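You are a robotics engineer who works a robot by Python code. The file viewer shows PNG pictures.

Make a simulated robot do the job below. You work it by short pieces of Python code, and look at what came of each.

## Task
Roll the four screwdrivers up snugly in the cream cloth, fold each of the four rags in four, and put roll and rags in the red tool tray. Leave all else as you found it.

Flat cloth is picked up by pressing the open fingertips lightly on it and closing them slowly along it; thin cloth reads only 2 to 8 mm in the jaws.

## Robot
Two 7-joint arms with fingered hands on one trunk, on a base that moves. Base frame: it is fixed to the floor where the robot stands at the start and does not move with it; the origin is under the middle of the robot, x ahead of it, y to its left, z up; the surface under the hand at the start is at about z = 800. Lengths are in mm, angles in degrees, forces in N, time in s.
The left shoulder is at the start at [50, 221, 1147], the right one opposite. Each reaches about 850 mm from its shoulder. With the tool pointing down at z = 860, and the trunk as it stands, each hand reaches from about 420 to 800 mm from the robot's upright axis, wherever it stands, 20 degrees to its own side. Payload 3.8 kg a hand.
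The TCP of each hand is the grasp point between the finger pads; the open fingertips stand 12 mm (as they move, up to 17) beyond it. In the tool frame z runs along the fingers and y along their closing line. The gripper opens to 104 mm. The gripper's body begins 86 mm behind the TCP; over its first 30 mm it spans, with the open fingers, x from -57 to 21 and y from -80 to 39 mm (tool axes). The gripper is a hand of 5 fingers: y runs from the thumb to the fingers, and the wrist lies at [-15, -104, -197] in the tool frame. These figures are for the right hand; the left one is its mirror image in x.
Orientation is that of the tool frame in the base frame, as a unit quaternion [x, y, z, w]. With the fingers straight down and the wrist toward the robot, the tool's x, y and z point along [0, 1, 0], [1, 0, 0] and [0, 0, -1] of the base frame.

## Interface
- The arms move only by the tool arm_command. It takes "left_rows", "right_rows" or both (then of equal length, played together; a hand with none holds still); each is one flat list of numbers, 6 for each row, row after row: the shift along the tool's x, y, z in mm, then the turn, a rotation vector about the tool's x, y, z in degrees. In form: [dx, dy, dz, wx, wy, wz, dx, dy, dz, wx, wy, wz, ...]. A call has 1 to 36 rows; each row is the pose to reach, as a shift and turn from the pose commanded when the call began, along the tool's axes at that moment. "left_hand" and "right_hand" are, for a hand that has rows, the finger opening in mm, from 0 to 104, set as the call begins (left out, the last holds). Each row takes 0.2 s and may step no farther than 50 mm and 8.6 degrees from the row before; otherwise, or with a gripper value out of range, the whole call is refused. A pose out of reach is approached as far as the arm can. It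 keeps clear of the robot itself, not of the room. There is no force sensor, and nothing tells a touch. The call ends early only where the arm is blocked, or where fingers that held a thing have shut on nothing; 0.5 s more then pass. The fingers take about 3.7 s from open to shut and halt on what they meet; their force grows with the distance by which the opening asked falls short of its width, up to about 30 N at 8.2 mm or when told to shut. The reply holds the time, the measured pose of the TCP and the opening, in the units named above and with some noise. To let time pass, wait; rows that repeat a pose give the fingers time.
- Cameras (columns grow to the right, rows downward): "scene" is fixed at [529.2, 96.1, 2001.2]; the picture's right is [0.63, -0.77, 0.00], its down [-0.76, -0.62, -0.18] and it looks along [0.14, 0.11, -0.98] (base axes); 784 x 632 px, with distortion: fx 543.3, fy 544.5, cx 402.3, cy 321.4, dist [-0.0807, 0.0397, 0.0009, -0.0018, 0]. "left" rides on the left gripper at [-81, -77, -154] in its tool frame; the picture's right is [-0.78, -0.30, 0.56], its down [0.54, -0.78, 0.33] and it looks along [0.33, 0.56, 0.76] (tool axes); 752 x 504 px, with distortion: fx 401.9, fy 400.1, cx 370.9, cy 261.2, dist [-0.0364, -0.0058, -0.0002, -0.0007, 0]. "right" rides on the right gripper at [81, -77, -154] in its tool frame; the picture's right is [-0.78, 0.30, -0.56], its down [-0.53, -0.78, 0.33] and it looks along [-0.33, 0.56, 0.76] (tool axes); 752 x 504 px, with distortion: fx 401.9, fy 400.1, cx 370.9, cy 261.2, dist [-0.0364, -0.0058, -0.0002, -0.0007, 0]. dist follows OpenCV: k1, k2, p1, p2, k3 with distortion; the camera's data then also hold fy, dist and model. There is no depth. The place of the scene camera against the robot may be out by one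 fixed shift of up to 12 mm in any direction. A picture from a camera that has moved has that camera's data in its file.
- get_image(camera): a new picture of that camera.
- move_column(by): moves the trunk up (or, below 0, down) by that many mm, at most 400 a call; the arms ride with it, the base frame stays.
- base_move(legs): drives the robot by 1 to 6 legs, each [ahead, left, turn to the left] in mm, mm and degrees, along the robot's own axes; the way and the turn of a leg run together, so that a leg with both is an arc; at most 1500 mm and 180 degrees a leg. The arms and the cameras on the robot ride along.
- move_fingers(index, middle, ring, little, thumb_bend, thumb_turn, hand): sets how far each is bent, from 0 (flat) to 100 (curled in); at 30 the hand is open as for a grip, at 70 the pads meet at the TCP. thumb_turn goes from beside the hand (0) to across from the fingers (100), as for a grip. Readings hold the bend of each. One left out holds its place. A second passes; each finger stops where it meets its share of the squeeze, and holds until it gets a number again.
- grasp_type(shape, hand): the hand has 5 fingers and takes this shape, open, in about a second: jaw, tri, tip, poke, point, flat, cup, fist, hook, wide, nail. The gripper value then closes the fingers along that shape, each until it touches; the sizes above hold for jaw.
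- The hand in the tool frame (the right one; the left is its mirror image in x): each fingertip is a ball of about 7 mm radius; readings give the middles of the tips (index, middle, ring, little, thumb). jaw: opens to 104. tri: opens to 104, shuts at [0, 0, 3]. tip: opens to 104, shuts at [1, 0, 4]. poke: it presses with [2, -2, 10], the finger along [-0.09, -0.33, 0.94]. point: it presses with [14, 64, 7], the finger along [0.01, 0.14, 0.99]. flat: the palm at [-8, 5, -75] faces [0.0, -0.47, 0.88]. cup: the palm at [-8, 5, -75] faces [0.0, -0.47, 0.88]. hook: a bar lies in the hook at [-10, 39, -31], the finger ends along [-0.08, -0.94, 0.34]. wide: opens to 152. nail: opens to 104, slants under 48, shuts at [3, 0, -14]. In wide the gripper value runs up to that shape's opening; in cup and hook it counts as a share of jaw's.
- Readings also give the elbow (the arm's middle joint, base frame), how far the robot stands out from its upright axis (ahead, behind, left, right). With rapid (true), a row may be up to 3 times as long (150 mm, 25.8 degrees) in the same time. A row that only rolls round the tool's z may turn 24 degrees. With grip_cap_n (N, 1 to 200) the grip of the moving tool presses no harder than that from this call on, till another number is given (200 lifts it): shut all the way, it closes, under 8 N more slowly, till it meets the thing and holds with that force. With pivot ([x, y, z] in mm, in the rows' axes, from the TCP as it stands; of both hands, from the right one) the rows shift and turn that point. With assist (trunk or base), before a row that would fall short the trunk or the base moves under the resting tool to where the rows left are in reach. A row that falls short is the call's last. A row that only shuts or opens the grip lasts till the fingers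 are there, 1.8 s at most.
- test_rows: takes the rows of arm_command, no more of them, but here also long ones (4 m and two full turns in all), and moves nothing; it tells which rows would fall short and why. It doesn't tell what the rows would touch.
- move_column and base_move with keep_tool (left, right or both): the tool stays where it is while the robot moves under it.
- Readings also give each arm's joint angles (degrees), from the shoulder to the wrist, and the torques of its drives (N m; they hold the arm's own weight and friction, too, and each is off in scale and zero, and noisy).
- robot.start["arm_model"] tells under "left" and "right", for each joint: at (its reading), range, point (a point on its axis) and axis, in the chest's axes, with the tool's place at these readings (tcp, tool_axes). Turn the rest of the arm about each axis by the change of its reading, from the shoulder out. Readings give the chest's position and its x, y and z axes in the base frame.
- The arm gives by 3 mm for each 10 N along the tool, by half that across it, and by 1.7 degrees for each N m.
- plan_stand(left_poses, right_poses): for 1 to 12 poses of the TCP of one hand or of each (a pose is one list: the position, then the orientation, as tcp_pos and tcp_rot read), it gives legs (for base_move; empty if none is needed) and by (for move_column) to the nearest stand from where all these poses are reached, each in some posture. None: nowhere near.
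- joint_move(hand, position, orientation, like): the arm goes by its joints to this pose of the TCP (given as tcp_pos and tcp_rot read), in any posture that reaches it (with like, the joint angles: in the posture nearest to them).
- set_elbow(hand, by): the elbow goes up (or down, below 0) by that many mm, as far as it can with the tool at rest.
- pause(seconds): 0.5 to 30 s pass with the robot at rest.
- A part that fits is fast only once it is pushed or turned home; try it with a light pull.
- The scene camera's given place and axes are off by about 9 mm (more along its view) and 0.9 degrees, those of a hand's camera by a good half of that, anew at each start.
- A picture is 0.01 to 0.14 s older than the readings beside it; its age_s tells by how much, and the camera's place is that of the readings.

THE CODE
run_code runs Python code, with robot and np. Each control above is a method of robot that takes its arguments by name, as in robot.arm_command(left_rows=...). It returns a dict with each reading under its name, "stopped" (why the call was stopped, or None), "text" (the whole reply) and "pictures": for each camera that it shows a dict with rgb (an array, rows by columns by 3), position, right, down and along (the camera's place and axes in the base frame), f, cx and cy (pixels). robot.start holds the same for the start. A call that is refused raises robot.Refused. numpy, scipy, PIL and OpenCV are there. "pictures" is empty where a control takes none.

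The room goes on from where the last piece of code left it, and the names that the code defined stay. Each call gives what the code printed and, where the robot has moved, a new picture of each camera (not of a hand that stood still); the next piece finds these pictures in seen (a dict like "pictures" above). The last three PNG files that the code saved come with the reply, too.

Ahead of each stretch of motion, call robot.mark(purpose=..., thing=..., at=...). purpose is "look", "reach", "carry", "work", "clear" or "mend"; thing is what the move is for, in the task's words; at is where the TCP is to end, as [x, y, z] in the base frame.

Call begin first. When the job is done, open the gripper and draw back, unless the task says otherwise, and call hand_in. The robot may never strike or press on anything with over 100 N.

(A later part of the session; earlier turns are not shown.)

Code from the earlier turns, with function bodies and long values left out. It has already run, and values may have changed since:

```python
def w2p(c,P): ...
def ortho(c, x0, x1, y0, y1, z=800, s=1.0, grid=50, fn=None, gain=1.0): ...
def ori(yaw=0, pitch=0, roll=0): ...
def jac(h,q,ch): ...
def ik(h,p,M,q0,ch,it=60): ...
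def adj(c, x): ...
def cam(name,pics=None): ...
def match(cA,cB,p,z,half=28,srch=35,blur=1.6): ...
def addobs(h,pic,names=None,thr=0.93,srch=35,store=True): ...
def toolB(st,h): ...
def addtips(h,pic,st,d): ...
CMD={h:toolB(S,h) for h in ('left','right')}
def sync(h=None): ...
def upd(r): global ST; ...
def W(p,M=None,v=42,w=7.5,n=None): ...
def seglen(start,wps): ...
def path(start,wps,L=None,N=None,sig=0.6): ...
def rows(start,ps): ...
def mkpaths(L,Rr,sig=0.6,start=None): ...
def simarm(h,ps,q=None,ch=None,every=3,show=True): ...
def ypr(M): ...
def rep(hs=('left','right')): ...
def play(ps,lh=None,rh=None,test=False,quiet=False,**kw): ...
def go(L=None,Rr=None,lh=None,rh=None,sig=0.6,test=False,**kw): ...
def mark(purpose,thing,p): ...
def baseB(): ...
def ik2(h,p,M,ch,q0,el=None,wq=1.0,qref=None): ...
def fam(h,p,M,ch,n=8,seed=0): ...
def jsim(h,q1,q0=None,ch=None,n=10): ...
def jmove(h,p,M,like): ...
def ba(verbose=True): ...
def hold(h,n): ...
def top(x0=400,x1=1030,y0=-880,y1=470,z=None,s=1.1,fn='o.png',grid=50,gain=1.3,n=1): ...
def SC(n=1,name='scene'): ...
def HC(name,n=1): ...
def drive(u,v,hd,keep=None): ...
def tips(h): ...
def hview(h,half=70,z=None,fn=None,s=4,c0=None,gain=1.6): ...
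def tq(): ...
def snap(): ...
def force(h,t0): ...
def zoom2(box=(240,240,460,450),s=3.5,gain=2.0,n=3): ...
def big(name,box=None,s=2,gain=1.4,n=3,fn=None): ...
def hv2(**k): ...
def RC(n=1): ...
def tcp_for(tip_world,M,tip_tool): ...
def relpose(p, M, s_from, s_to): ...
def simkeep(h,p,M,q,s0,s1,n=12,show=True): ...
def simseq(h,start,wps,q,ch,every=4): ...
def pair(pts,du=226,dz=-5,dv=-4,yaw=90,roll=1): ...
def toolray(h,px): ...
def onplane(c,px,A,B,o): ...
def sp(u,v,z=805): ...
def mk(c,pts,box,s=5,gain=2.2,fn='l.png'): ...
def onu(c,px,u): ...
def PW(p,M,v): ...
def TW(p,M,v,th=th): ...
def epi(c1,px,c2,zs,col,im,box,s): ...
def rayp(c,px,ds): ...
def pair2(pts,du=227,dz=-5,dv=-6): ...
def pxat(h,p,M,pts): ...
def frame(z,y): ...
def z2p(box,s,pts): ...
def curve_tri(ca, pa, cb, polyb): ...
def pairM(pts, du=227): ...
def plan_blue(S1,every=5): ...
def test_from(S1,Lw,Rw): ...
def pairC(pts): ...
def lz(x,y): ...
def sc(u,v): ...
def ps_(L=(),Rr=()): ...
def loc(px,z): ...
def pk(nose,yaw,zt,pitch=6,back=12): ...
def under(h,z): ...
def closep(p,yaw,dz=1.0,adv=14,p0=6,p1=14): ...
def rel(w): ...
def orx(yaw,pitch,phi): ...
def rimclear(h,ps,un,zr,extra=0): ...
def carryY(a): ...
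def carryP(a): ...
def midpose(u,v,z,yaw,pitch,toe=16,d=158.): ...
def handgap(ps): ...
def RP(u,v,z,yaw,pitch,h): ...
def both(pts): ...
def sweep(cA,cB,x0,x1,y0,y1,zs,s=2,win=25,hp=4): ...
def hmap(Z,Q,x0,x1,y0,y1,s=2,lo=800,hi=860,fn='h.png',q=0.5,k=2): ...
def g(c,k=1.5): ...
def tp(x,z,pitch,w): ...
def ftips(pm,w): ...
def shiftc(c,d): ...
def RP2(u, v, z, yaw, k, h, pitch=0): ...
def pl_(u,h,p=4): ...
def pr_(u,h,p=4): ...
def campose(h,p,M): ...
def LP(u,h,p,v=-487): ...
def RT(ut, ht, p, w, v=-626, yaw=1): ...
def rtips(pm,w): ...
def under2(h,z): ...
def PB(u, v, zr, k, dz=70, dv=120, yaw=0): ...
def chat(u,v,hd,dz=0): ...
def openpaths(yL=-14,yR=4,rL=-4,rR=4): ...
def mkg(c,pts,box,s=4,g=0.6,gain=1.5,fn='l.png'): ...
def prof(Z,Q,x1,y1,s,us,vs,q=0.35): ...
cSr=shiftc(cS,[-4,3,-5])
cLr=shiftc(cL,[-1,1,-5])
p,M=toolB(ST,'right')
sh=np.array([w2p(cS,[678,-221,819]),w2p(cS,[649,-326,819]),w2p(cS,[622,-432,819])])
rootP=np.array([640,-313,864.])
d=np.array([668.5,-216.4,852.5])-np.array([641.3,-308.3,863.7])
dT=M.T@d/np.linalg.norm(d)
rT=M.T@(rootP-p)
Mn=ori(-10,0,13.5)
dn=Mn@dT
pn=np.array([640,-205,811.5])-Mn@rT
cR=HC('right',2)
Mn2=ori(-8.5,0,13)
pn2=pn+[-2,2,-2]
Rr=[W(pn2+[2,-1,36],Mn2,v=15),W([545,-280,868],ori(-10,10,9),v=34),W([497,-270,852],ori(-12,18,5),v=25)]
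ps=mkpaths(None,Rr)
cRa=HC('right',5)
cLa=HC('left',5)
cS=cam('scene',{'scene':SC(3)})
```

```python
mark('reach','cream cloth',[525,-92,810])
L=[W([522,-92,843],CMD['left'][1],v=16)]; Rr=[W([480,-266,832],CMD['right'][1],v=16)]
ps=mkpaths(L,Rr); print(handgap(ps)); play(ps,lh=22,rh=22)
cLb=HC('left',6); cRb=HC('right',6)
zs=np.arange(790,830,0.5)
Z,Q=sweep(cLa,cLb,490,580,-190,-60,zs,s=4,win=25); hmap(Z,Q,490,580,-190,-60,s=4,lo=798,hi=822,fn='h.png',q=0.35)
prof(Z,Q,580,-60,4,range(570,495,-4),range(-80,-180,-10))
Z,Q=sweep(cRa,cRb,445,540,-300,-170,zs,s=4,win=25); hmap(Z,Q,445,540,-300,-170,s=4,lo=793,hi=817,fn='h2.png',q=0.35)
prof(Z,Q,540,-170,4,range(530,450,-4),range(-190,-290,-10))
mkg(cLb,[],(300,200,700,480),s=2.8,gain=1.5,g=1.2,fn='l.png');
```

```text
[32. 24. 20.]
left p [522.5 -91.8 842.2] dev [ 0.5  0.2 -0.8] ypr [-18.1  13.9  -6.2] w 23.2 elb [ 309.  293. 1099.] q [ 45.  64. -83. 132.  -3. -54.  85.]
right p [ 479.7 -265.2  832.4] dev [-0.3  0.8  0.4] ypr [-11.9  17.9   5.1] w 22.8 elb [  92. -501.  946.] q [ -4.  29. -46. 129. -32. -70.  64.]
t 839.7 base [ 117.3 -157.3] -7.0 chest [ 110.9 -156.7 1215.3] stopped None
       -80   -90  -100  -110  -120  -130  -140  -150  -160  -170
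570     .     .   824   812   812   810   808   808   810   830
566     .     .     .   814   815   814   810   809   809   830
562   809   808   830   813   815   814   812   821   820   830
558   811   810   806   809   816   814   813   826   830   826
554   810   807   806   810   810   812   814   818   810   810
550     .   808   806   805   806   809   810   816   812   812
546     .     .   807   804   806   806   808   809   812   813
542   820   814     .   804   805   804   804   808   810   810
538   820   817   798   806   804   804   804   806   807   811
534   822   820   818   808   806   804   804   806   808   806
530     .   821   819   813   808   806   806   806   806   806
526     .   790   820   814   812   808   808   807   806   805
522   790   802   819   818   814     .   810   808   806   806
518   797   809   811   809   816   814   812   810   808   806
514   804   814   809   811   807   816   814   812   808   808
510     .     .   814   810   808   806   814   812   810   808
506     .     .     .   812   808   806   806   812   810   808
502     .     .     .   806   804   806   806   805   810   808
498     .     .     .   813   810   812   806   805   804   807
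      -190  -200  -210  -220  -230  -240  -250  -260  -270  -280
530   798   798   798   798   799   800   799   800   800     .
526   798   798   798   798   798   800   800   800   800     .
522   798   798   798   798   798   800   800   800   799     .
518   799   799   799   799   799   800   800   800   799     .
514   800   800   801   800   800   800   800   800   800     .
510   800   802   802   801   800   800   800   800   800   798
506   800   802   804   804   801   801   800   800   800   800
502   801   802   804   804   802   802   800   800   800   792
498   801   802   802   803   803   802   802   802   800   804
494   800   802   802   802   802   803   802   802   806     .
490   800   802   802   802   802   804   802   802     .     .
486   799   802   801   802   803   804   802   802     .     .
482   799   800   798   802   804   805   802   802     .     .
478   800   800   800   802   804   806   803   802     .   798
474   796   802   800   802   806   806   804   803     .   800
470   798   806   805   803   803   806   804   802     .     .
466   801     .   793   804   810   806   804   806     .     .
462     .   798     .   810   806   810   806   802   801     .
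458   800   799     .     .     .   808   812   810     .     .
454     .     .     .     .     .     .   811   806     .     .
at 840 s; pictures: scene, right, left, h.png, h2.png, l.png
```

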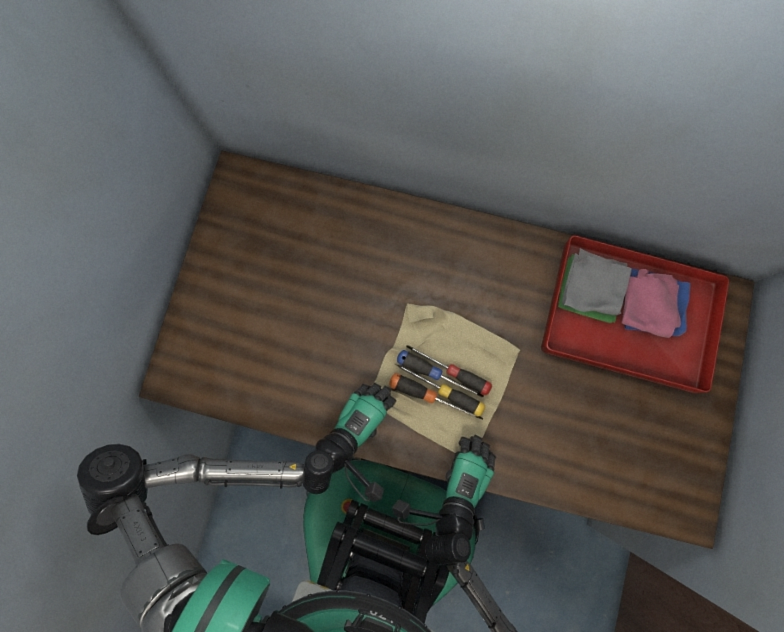

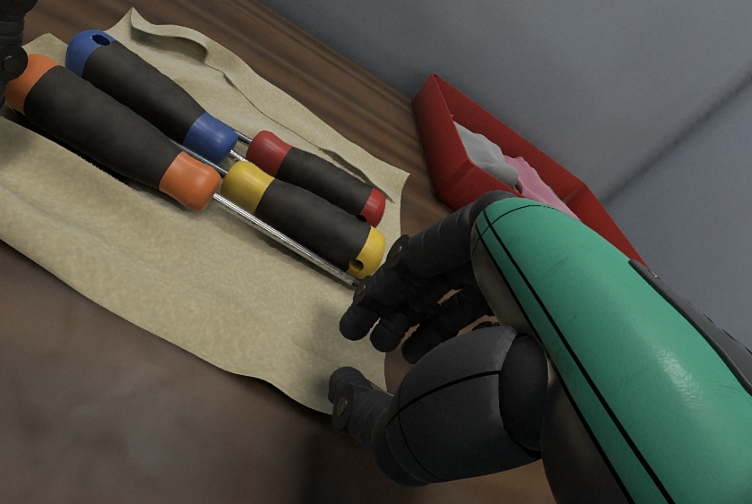

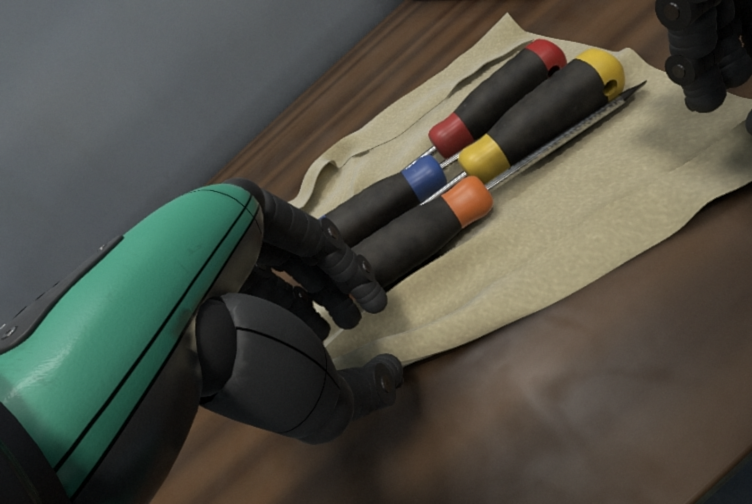

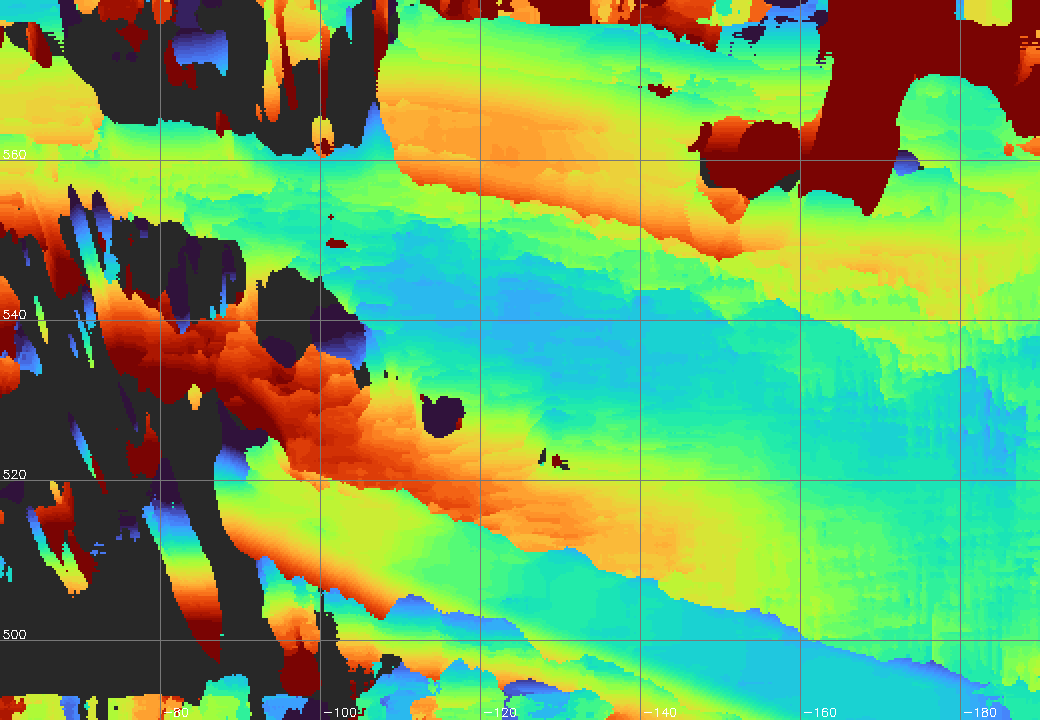

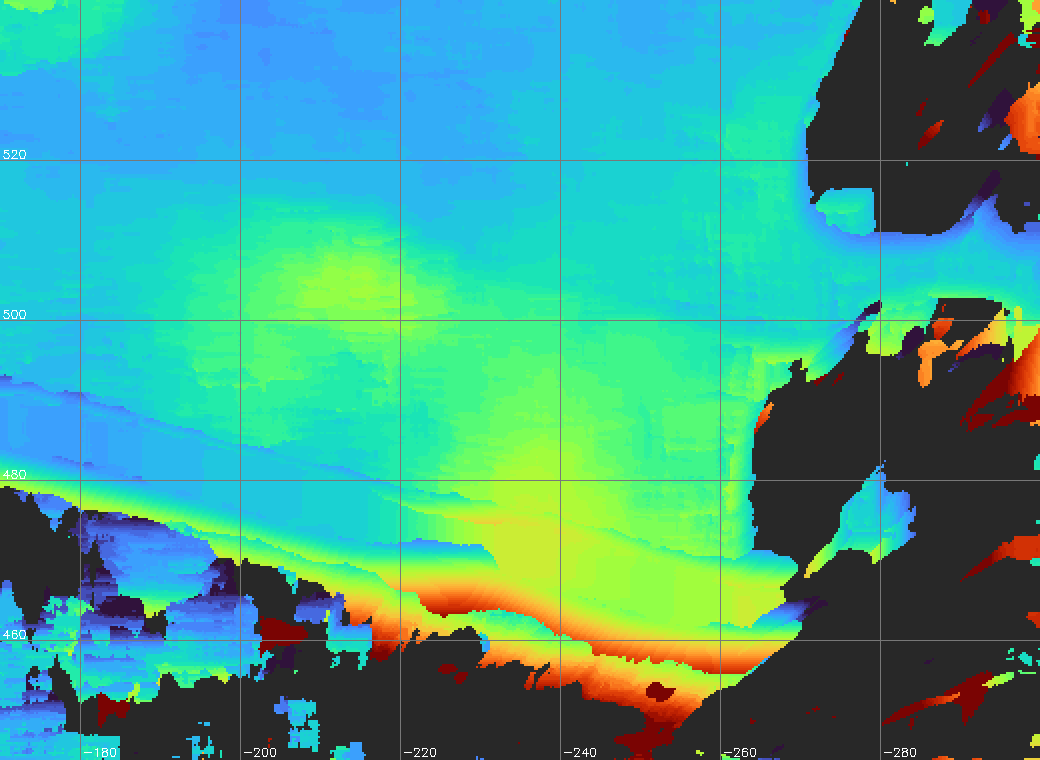

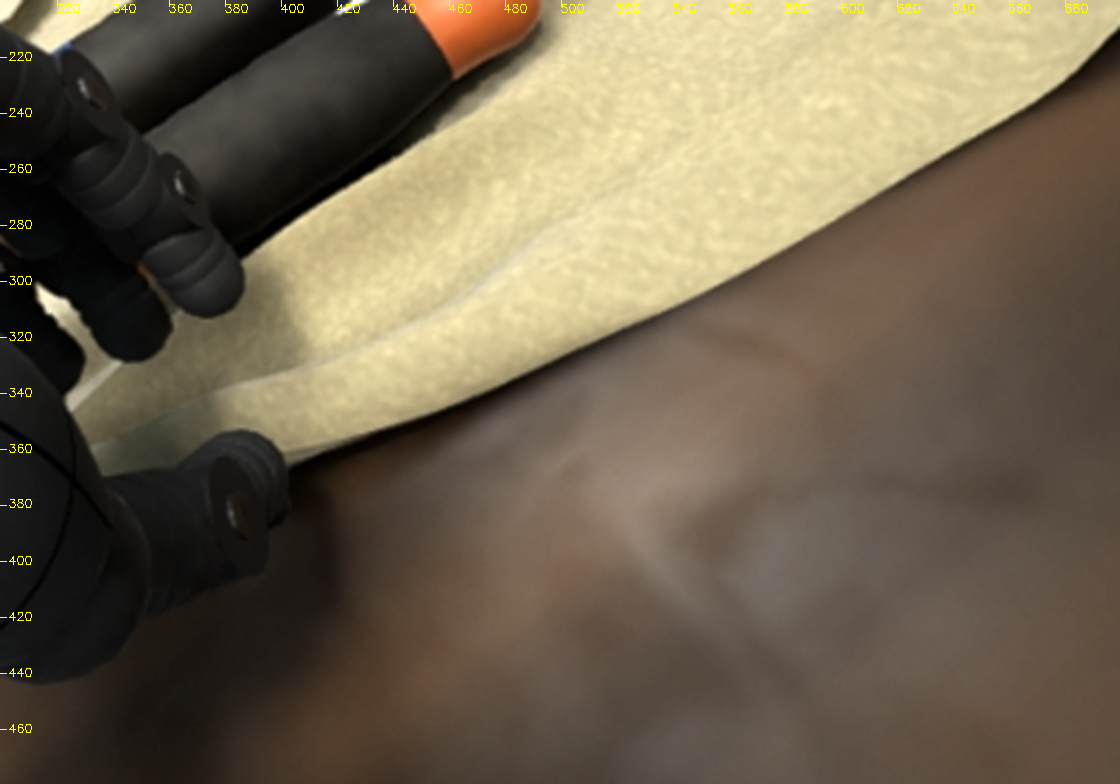

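```python
MLn=ori(-20,7,-5); MRn=ori(-9,9,4)
pLn=np.array([528.6,-94.5,813.8]); pRn=np.array([479,-262,808.])
L=[W(pLn+[0,0,12],MLn,v=12),W(pLn,MLn,v=6)]; Rr=[W(pRn+[0,0,11],MRn),W(pRn,MRn)]
ps=mkpaths(L,Rr); print(handgap(ps)); 
t0=snap(); play(ps)
print(force('left',t0),force('right',t0)); print(tips('left').round(1),tips('right').round(1))
cL=HC('left',4); cR=HC('right',4)
mkg(cL,[],(300,240,560,440),s=3.6,gain=1.5,g=0.8,fn='l.png'); mkg(cR,[],(180,260,460,460),s=3.6,gain=1.5,g=0.8,fn='r.png');
```

```text
[18. 16. 15. 15. 15.]
left p [528.2 -94.1 814.5] dev [-0.4  0.4  0.7] ypr [-20.1   7.2  -5. ] w 21.0 elb [ 324.  281. 1091.] q [ 48.  60. -84. 126.   8. -53.  77.]
right p [ 478.6 -261.2  811.1] dev [-0.4  0.8  3.1] ypr [-8.9  9.2  4. ] w 21.2 elb [ 108. -496.  943.] q [ -0.  28. -45. 126. -19. -72.  57.]
t 841.0 base [ 117.2 -157.3] -7.0 chest [ 109.8 -156.9 1215.6] stopped None
[-1.3  1.6  3.2] [-2.3 -0.7  6.7]
[[ 542.9 -106.4  813.3]
 [ 548.4  -90.9  811. ]
 [ 555.8  -74.4  814.8]
 [ 561.7  -61.1  826. ]
 [ 510.7  -88.   809.7]] [[ 498.3 -257.6  810.6]
 [ 495.  -274.5  809.6]
 [ 492.5 -290.1  811.5]
 [ 490.7 -306.2  823.2]
 [ 460.8 -258.1  804.6]]
at 841 s; pictures: scene, right, left, l.png, r.png
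```

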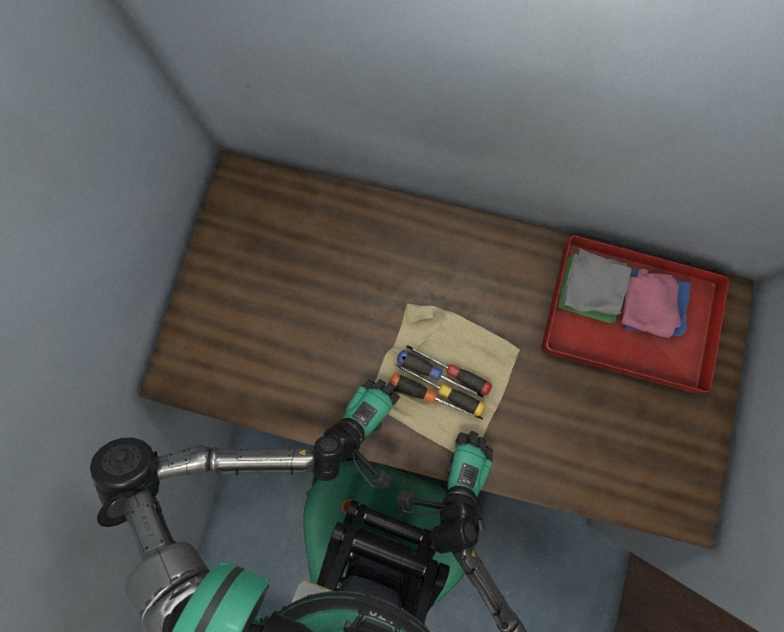

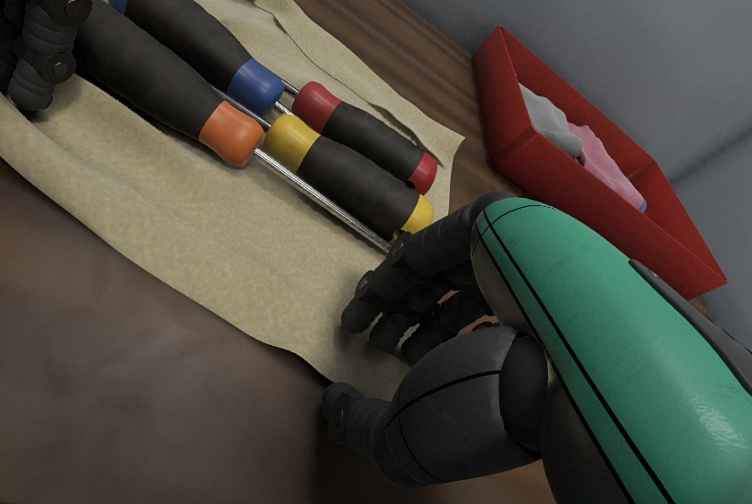

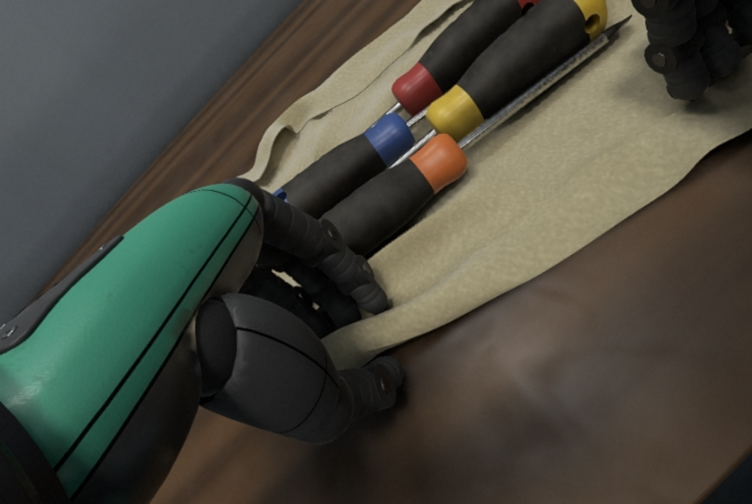

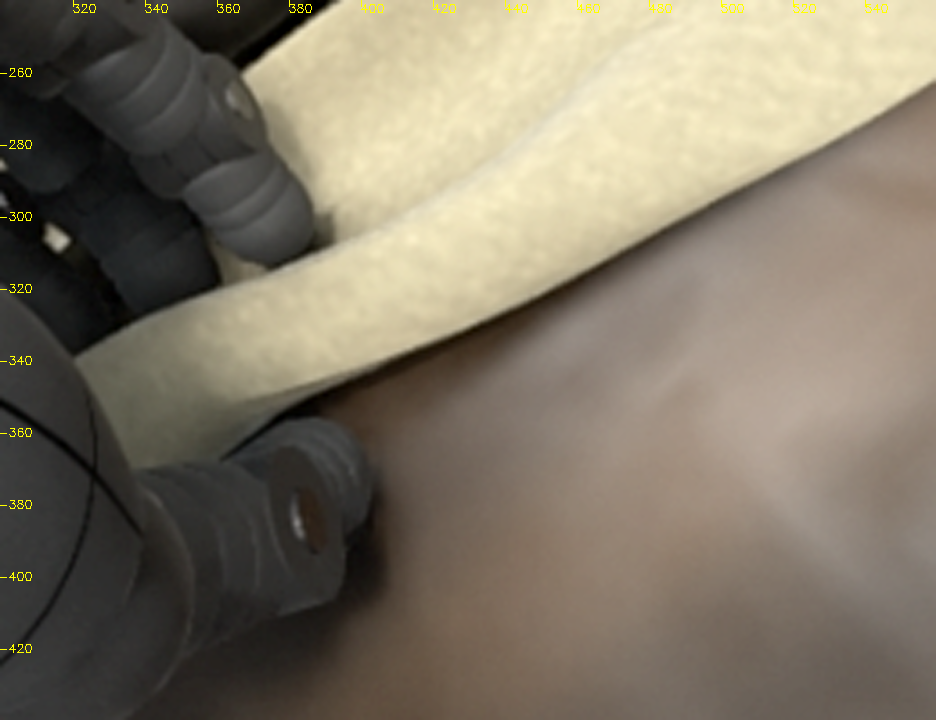

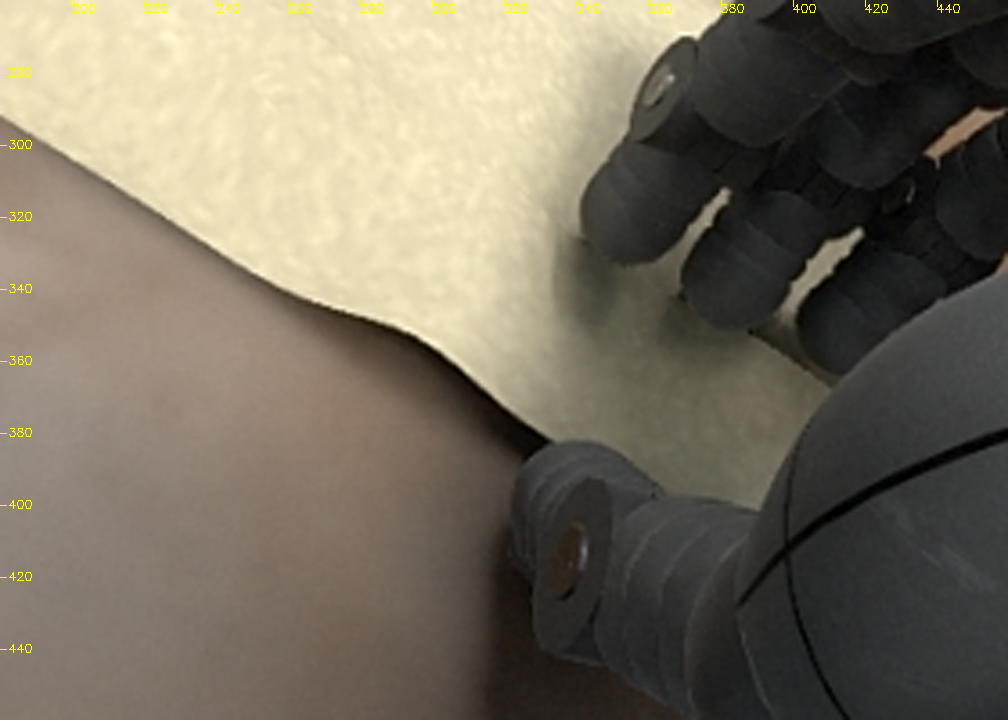

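```python
MR0=ori(-9,2,3)
ps=mkpaths([W(pLn+[0,0,0.5],MLn,n=2)],[W(pRn+[0,0,-1],MR0,n=2)]); print(handgap(ps)); play(ps)
print(force('right',t0),tips('right').round(1))
nR=np.array([0.988,-0.156,0])
L=[W(pLn+[0,0,0.5],MLn,n=1),W(pLn+[0,0,0.5],MLn,n=2),W(pLn+[0,0,0.5],MLn,n=2),W(pLn+[0,0,0.5],MLn,n=2)]
Rr=[W(pRn+nR*2+[0,0,-0.5],MR0,n=1),W(pRn+nR*6+[0,0,0],ori(-9,5,3),n=2),W(pRn+nR*9+[0,0,0],ori(-9,8,3),n=2),W(pRn+nR*9+[0,0,0],ori(-9,8,3),n=2)]
go(L,Rr,lh=0,rh=0,grip_cap_n=25,sig=0.3)
print(force('left',t0),force('right',t0))
cL=HC('left',4); cR=HC('right',4)
mkg(cL,[],(300,200,600,440),s=3.2,gain=1.5,g=0.8,fn='l.png'); mkg(cR,[],(140,220,460,460),s=3.2,gain=1.5,g=0.8,fn='r.png');
```

```text
[13. 10.  9.]
left p [528.6 -94.1 814.6] dev [0.  0.4 0.3] ypr [-20.1   7.1  -5. ] w 21.2 elb [ 325.  280. 1091.] q [ 48.  60. -84. 126.   8. -53.  77.]
right p [ 479.4 -261.2  808.2] dev [0.4 0.8 1.2] ypr [-8.7  2.1  3.1] w 23.0 elb [ 127. -487.  939.] q [  3.  25. -43. 125. -11. -79.  52.]
t 842.0 base [ 117.3 -157.2] -7.0 chest [ 110.7 -156.9 1215.5] stopped None
[-0.3 -1.2  3.3] [[ 498.9 -257.5  805.2]
 [ 495.5 -274.4  804.7]
 [ 493.3 -290.1  806.8]
 [ 493.  -306.2  818.5]
 [ 461.  -258.1  806.3]]
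left p [528.7 -94.  813.9] dev [ 0.1  0.5 -0.4] ypr [-20.1   7.3  -4.9] w 0.0 elb [ 324.  281. 1090.] q [ 48.  60. -84. 126.   8. -53.  77.]
right p [ 488.4 -262.6  809.9] dev [0.5 0.8 1.9] ypr [-9.   7.9  3.2] w 0.0 elb [ 120. -493.  940.] q [  2.  26. -45. 125. -17. -74.  56.]
t 843.8 base [ 117.3 -157.2] -7.0 chest [ 110.8 -156.9 1214.5] stopped None
[-0.3  0.4  1.7] [-1.4 -0.1  3.8]
at 844 s; pictures: scene, right, left, l.png, r.png
```

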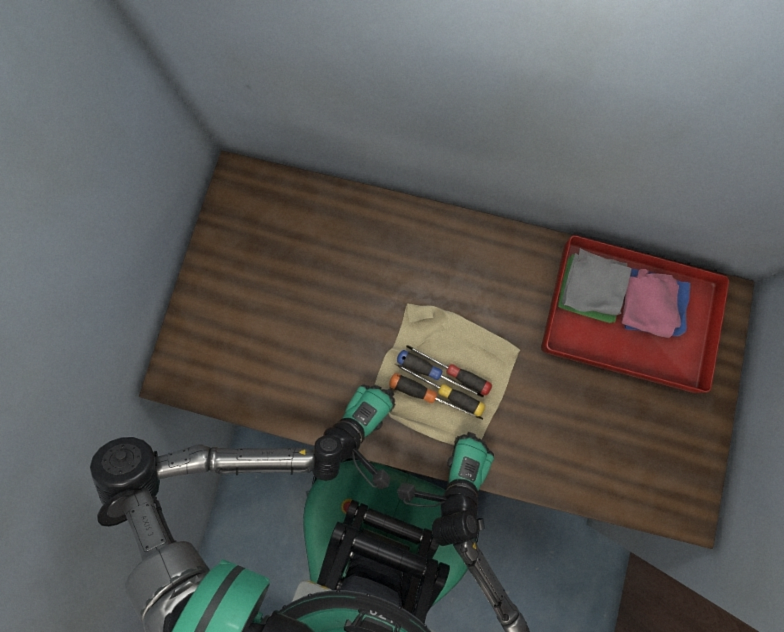

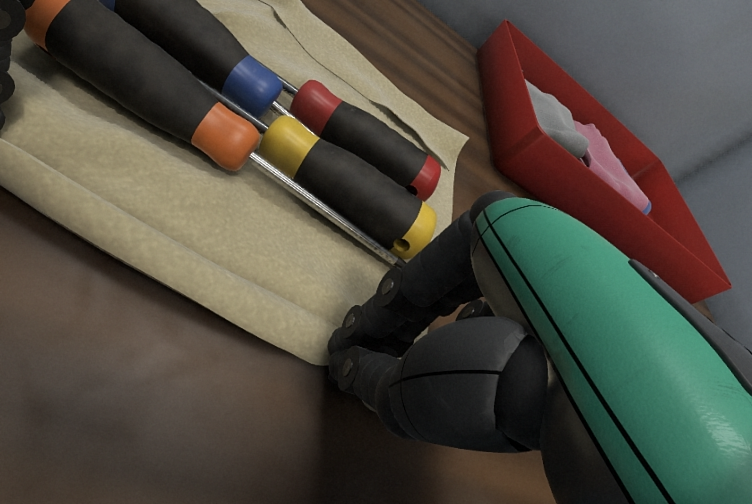

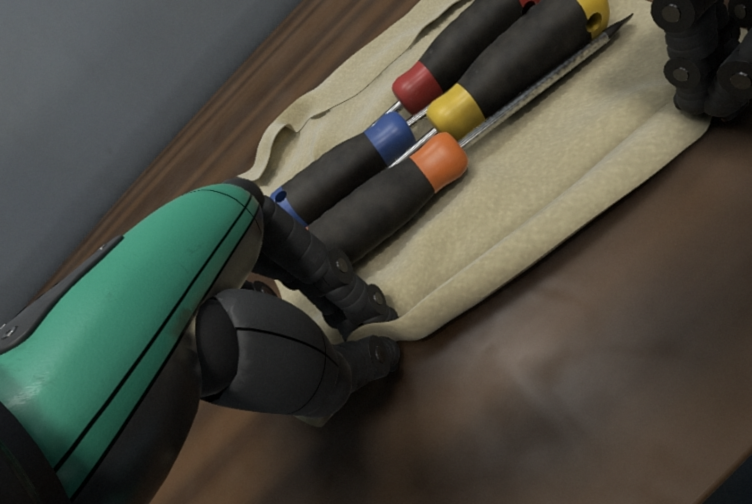

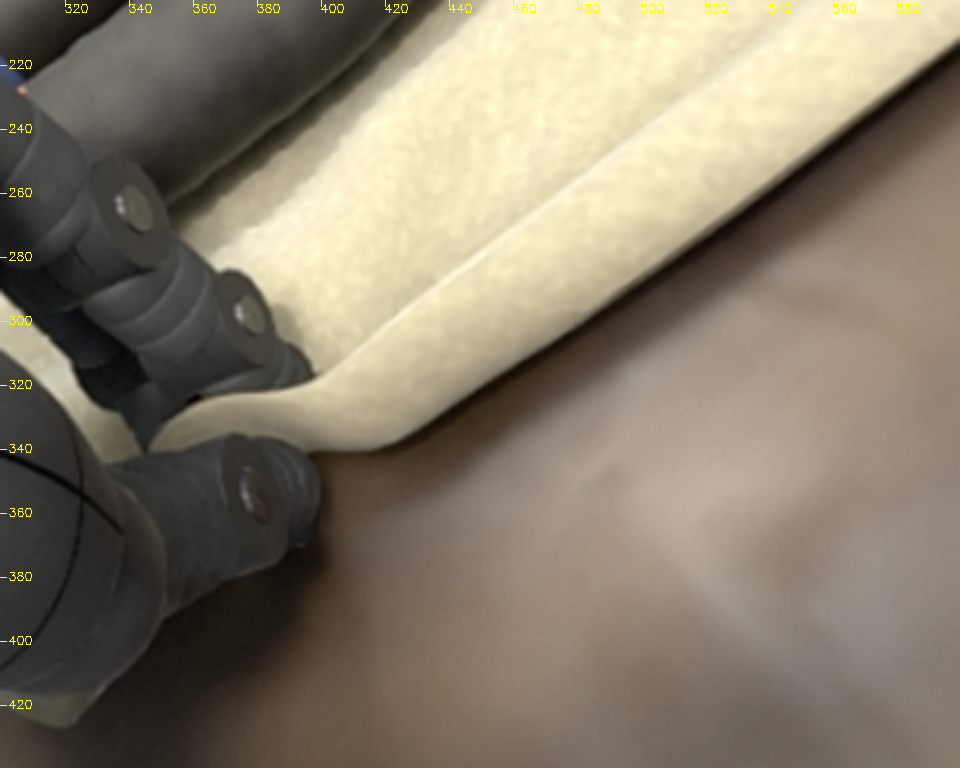

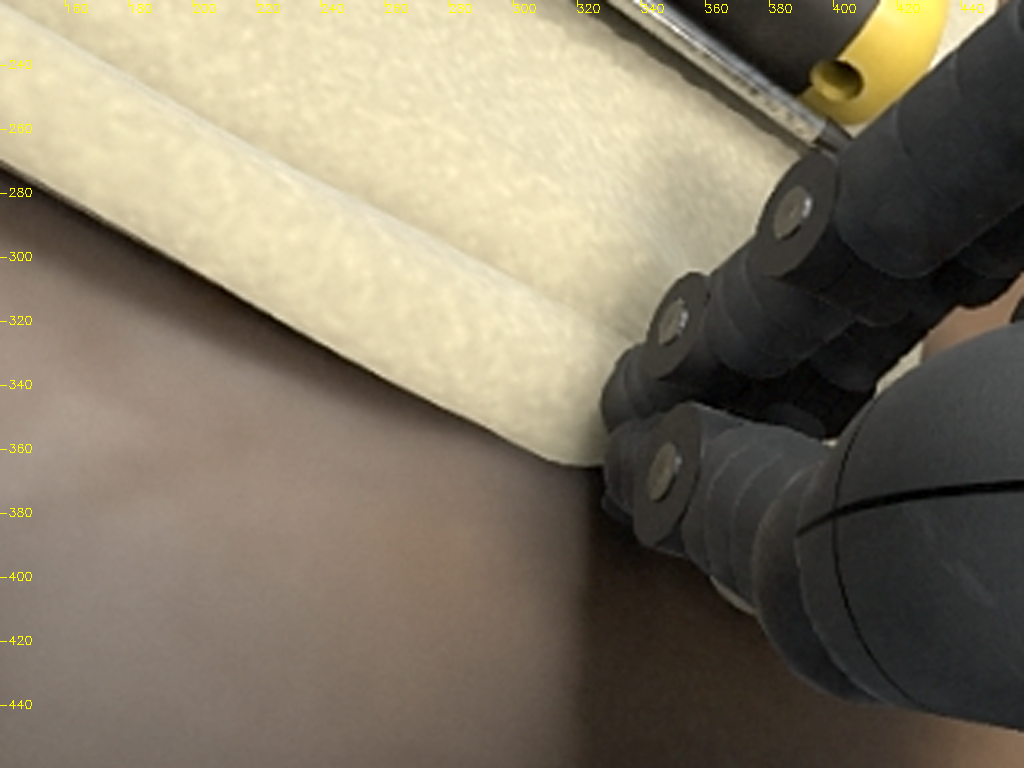

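```python
import inspect
rep()
top(420,860,-460,20,z=805,s=2.2,fn='o.png',n=3)
for h in ('left','right'):
    c=HC(h) if 'HC' in globals() else None
    mkg(c,[],(0,0,752,504),s=1.5,fn=h+'.png')
```

```text
left p [528.7 -94.  813.9] dev [ 0.1  0.5 -0.4] ypr [-20.1   7.3  -4.9] w 0.0 elb [ 324.  281. 1090.] q [ 48.  60. -84. 126.   8. -53.  77.]
right p [ 488.4 -262.6  809.9] dev [0.5 0.8 1.9] ypr [-9.   7.9  3.2] w 0.0 elb [ 120. -493.  940.] q [  2.  26. -45. 125. -17. -74.  56.]
t 843.8 base [ 117.3 -157.2] -7.0 chest [ 110.8 -156.9 1214.5] stopped None
at 844 s; pictures: o.png, left.png, right.png
```

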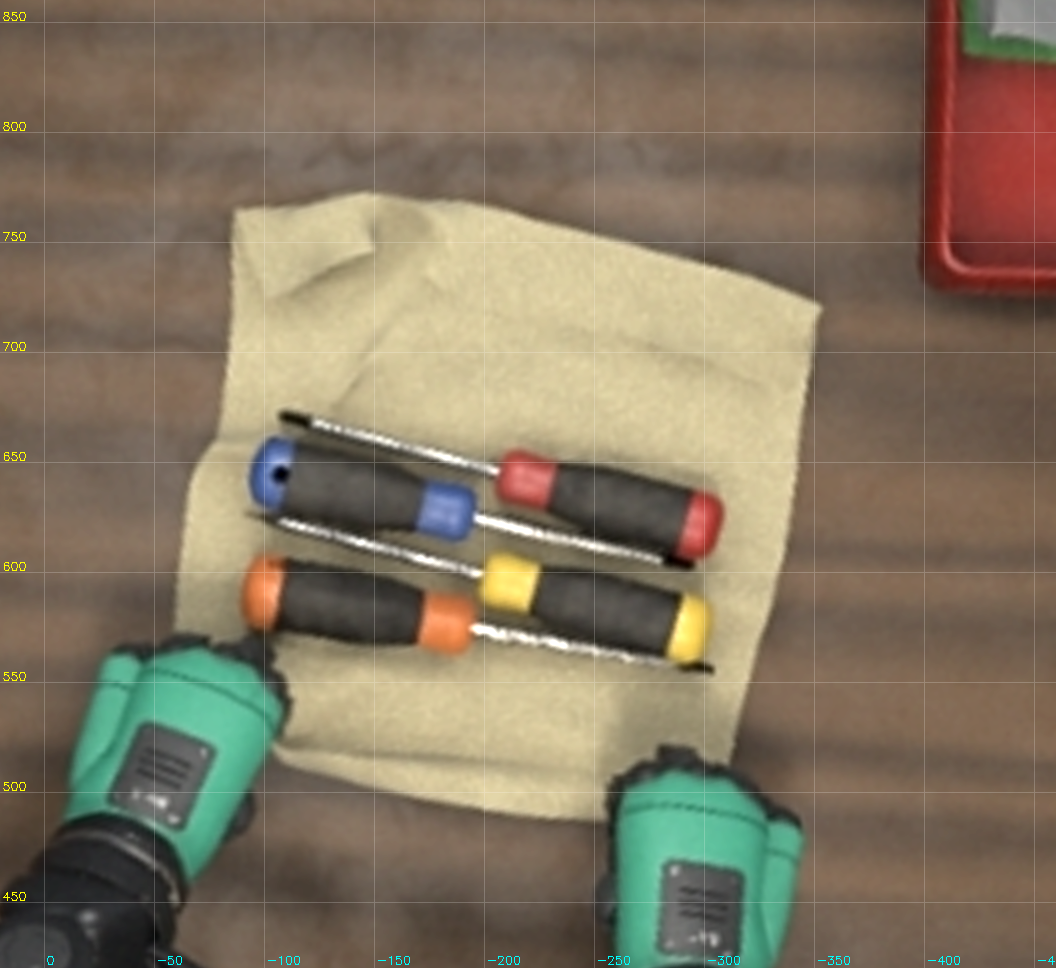

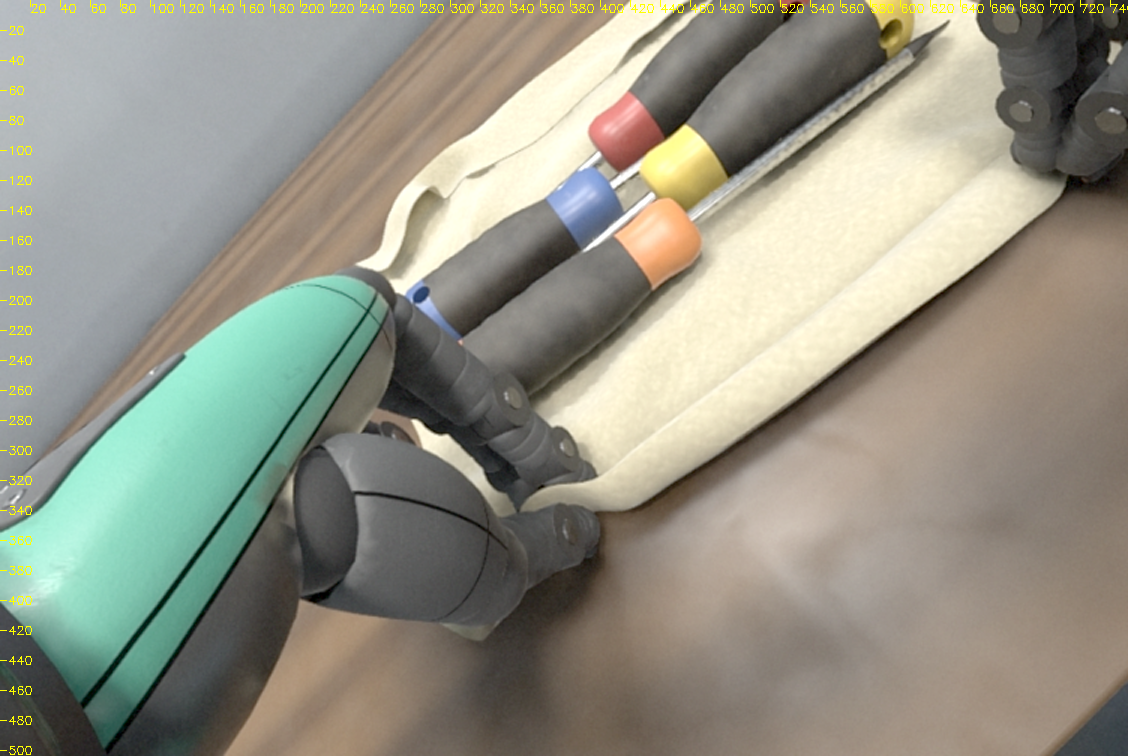

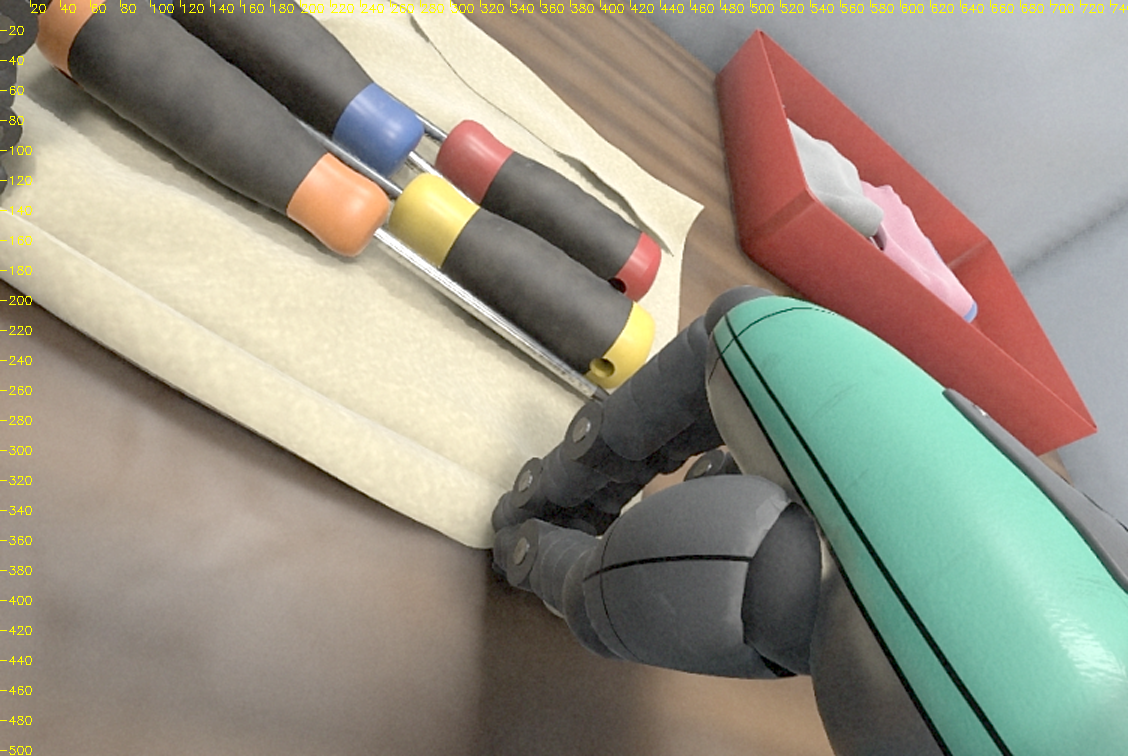

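```python
L=[W((542,-96,846),ori(-20,7,-8),v=20)]
R=[W((508,-267,846),ori(-4,8,7),v=20)]
ps=mkpaths(L,R); print(handgap(ps))
mark('work','cream cloth',(542,-96,846))
go(L,R)
for h in ('left','right'):
    mkg(HC(h),[],(0,0,752,504),s=1.5,g=0.8,gain=1.2,fn=h+'.png')
top(420,860,-460,20,z=805,s=2.2,fn='o.png',n=3)
```

```text
Traceback (most recent call last):
  File "code472", line 3, in <module>
    ps=mkpaths(L,R); print(handgap(ps))
  File "code8", line 42, in mkpaths
    ls={h:seglen(start[h],w) for h,w in d.items()}
          ~~~~~~^^^^^^^^^^^^
  File "code8", line 16, in seglen
    a=np.degrees(np.linalg.norm(R.from_matrix(M2@M.T).as_rotvec()))
                                ^^^^^^^^^^^^^
AttributeError: 'list' object has no attribute 'from_matrix'
at 844 s; pictures: none, as the robot has not moved
```

```python
from scipy.spatial.transform import Rotation as R
wl=[W((542,-96,846),ori(-20,7,-8),v=20)]
wr=[W((508,-267,846),ori(-4,8,7),v=20)]
ps=mkpaths(wl,wr); g_=handgap(ps); print(g_)
assert g_.min()>8
mark('work','cream cloth',(542,-96,846))
go(wl,wr)
for h in ('left','right'):
    mkg(HC(h),[],(0,0,752,504),s=1.5,g=0.8,gain=1.2,fn=h+'.png')
top(420,860,-460,20,z=805,s=2.2,fn='o.png',n=3)
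```

```text
[16. 25. 35. 41.]
left p [542.6 -95.3 845.5] dev [ 0.6  0.7 -0.5] ypr [-20.1   7.2  -8. ] w 0.0 elb [ 326.  288. 1105.] q [ 51.  63. -81. 128.  16. -51.  74.]
right p [ 507.7 -266.1  846.5] dev [-0.3  0.9  0.5] ypr [-4.3  7.9  7.1] w 0.0 elb [ 137. -510.  948.] q [  6.  29. -40. 128.  -5. -73.  50.]
t 845.2 base [ 117.3 -157.3] -7.0 chest [ 111.1 -156.9 1214.5] stopped None
at 846 s; pictures: scene, right, left, left.png, right.png, o.png
```

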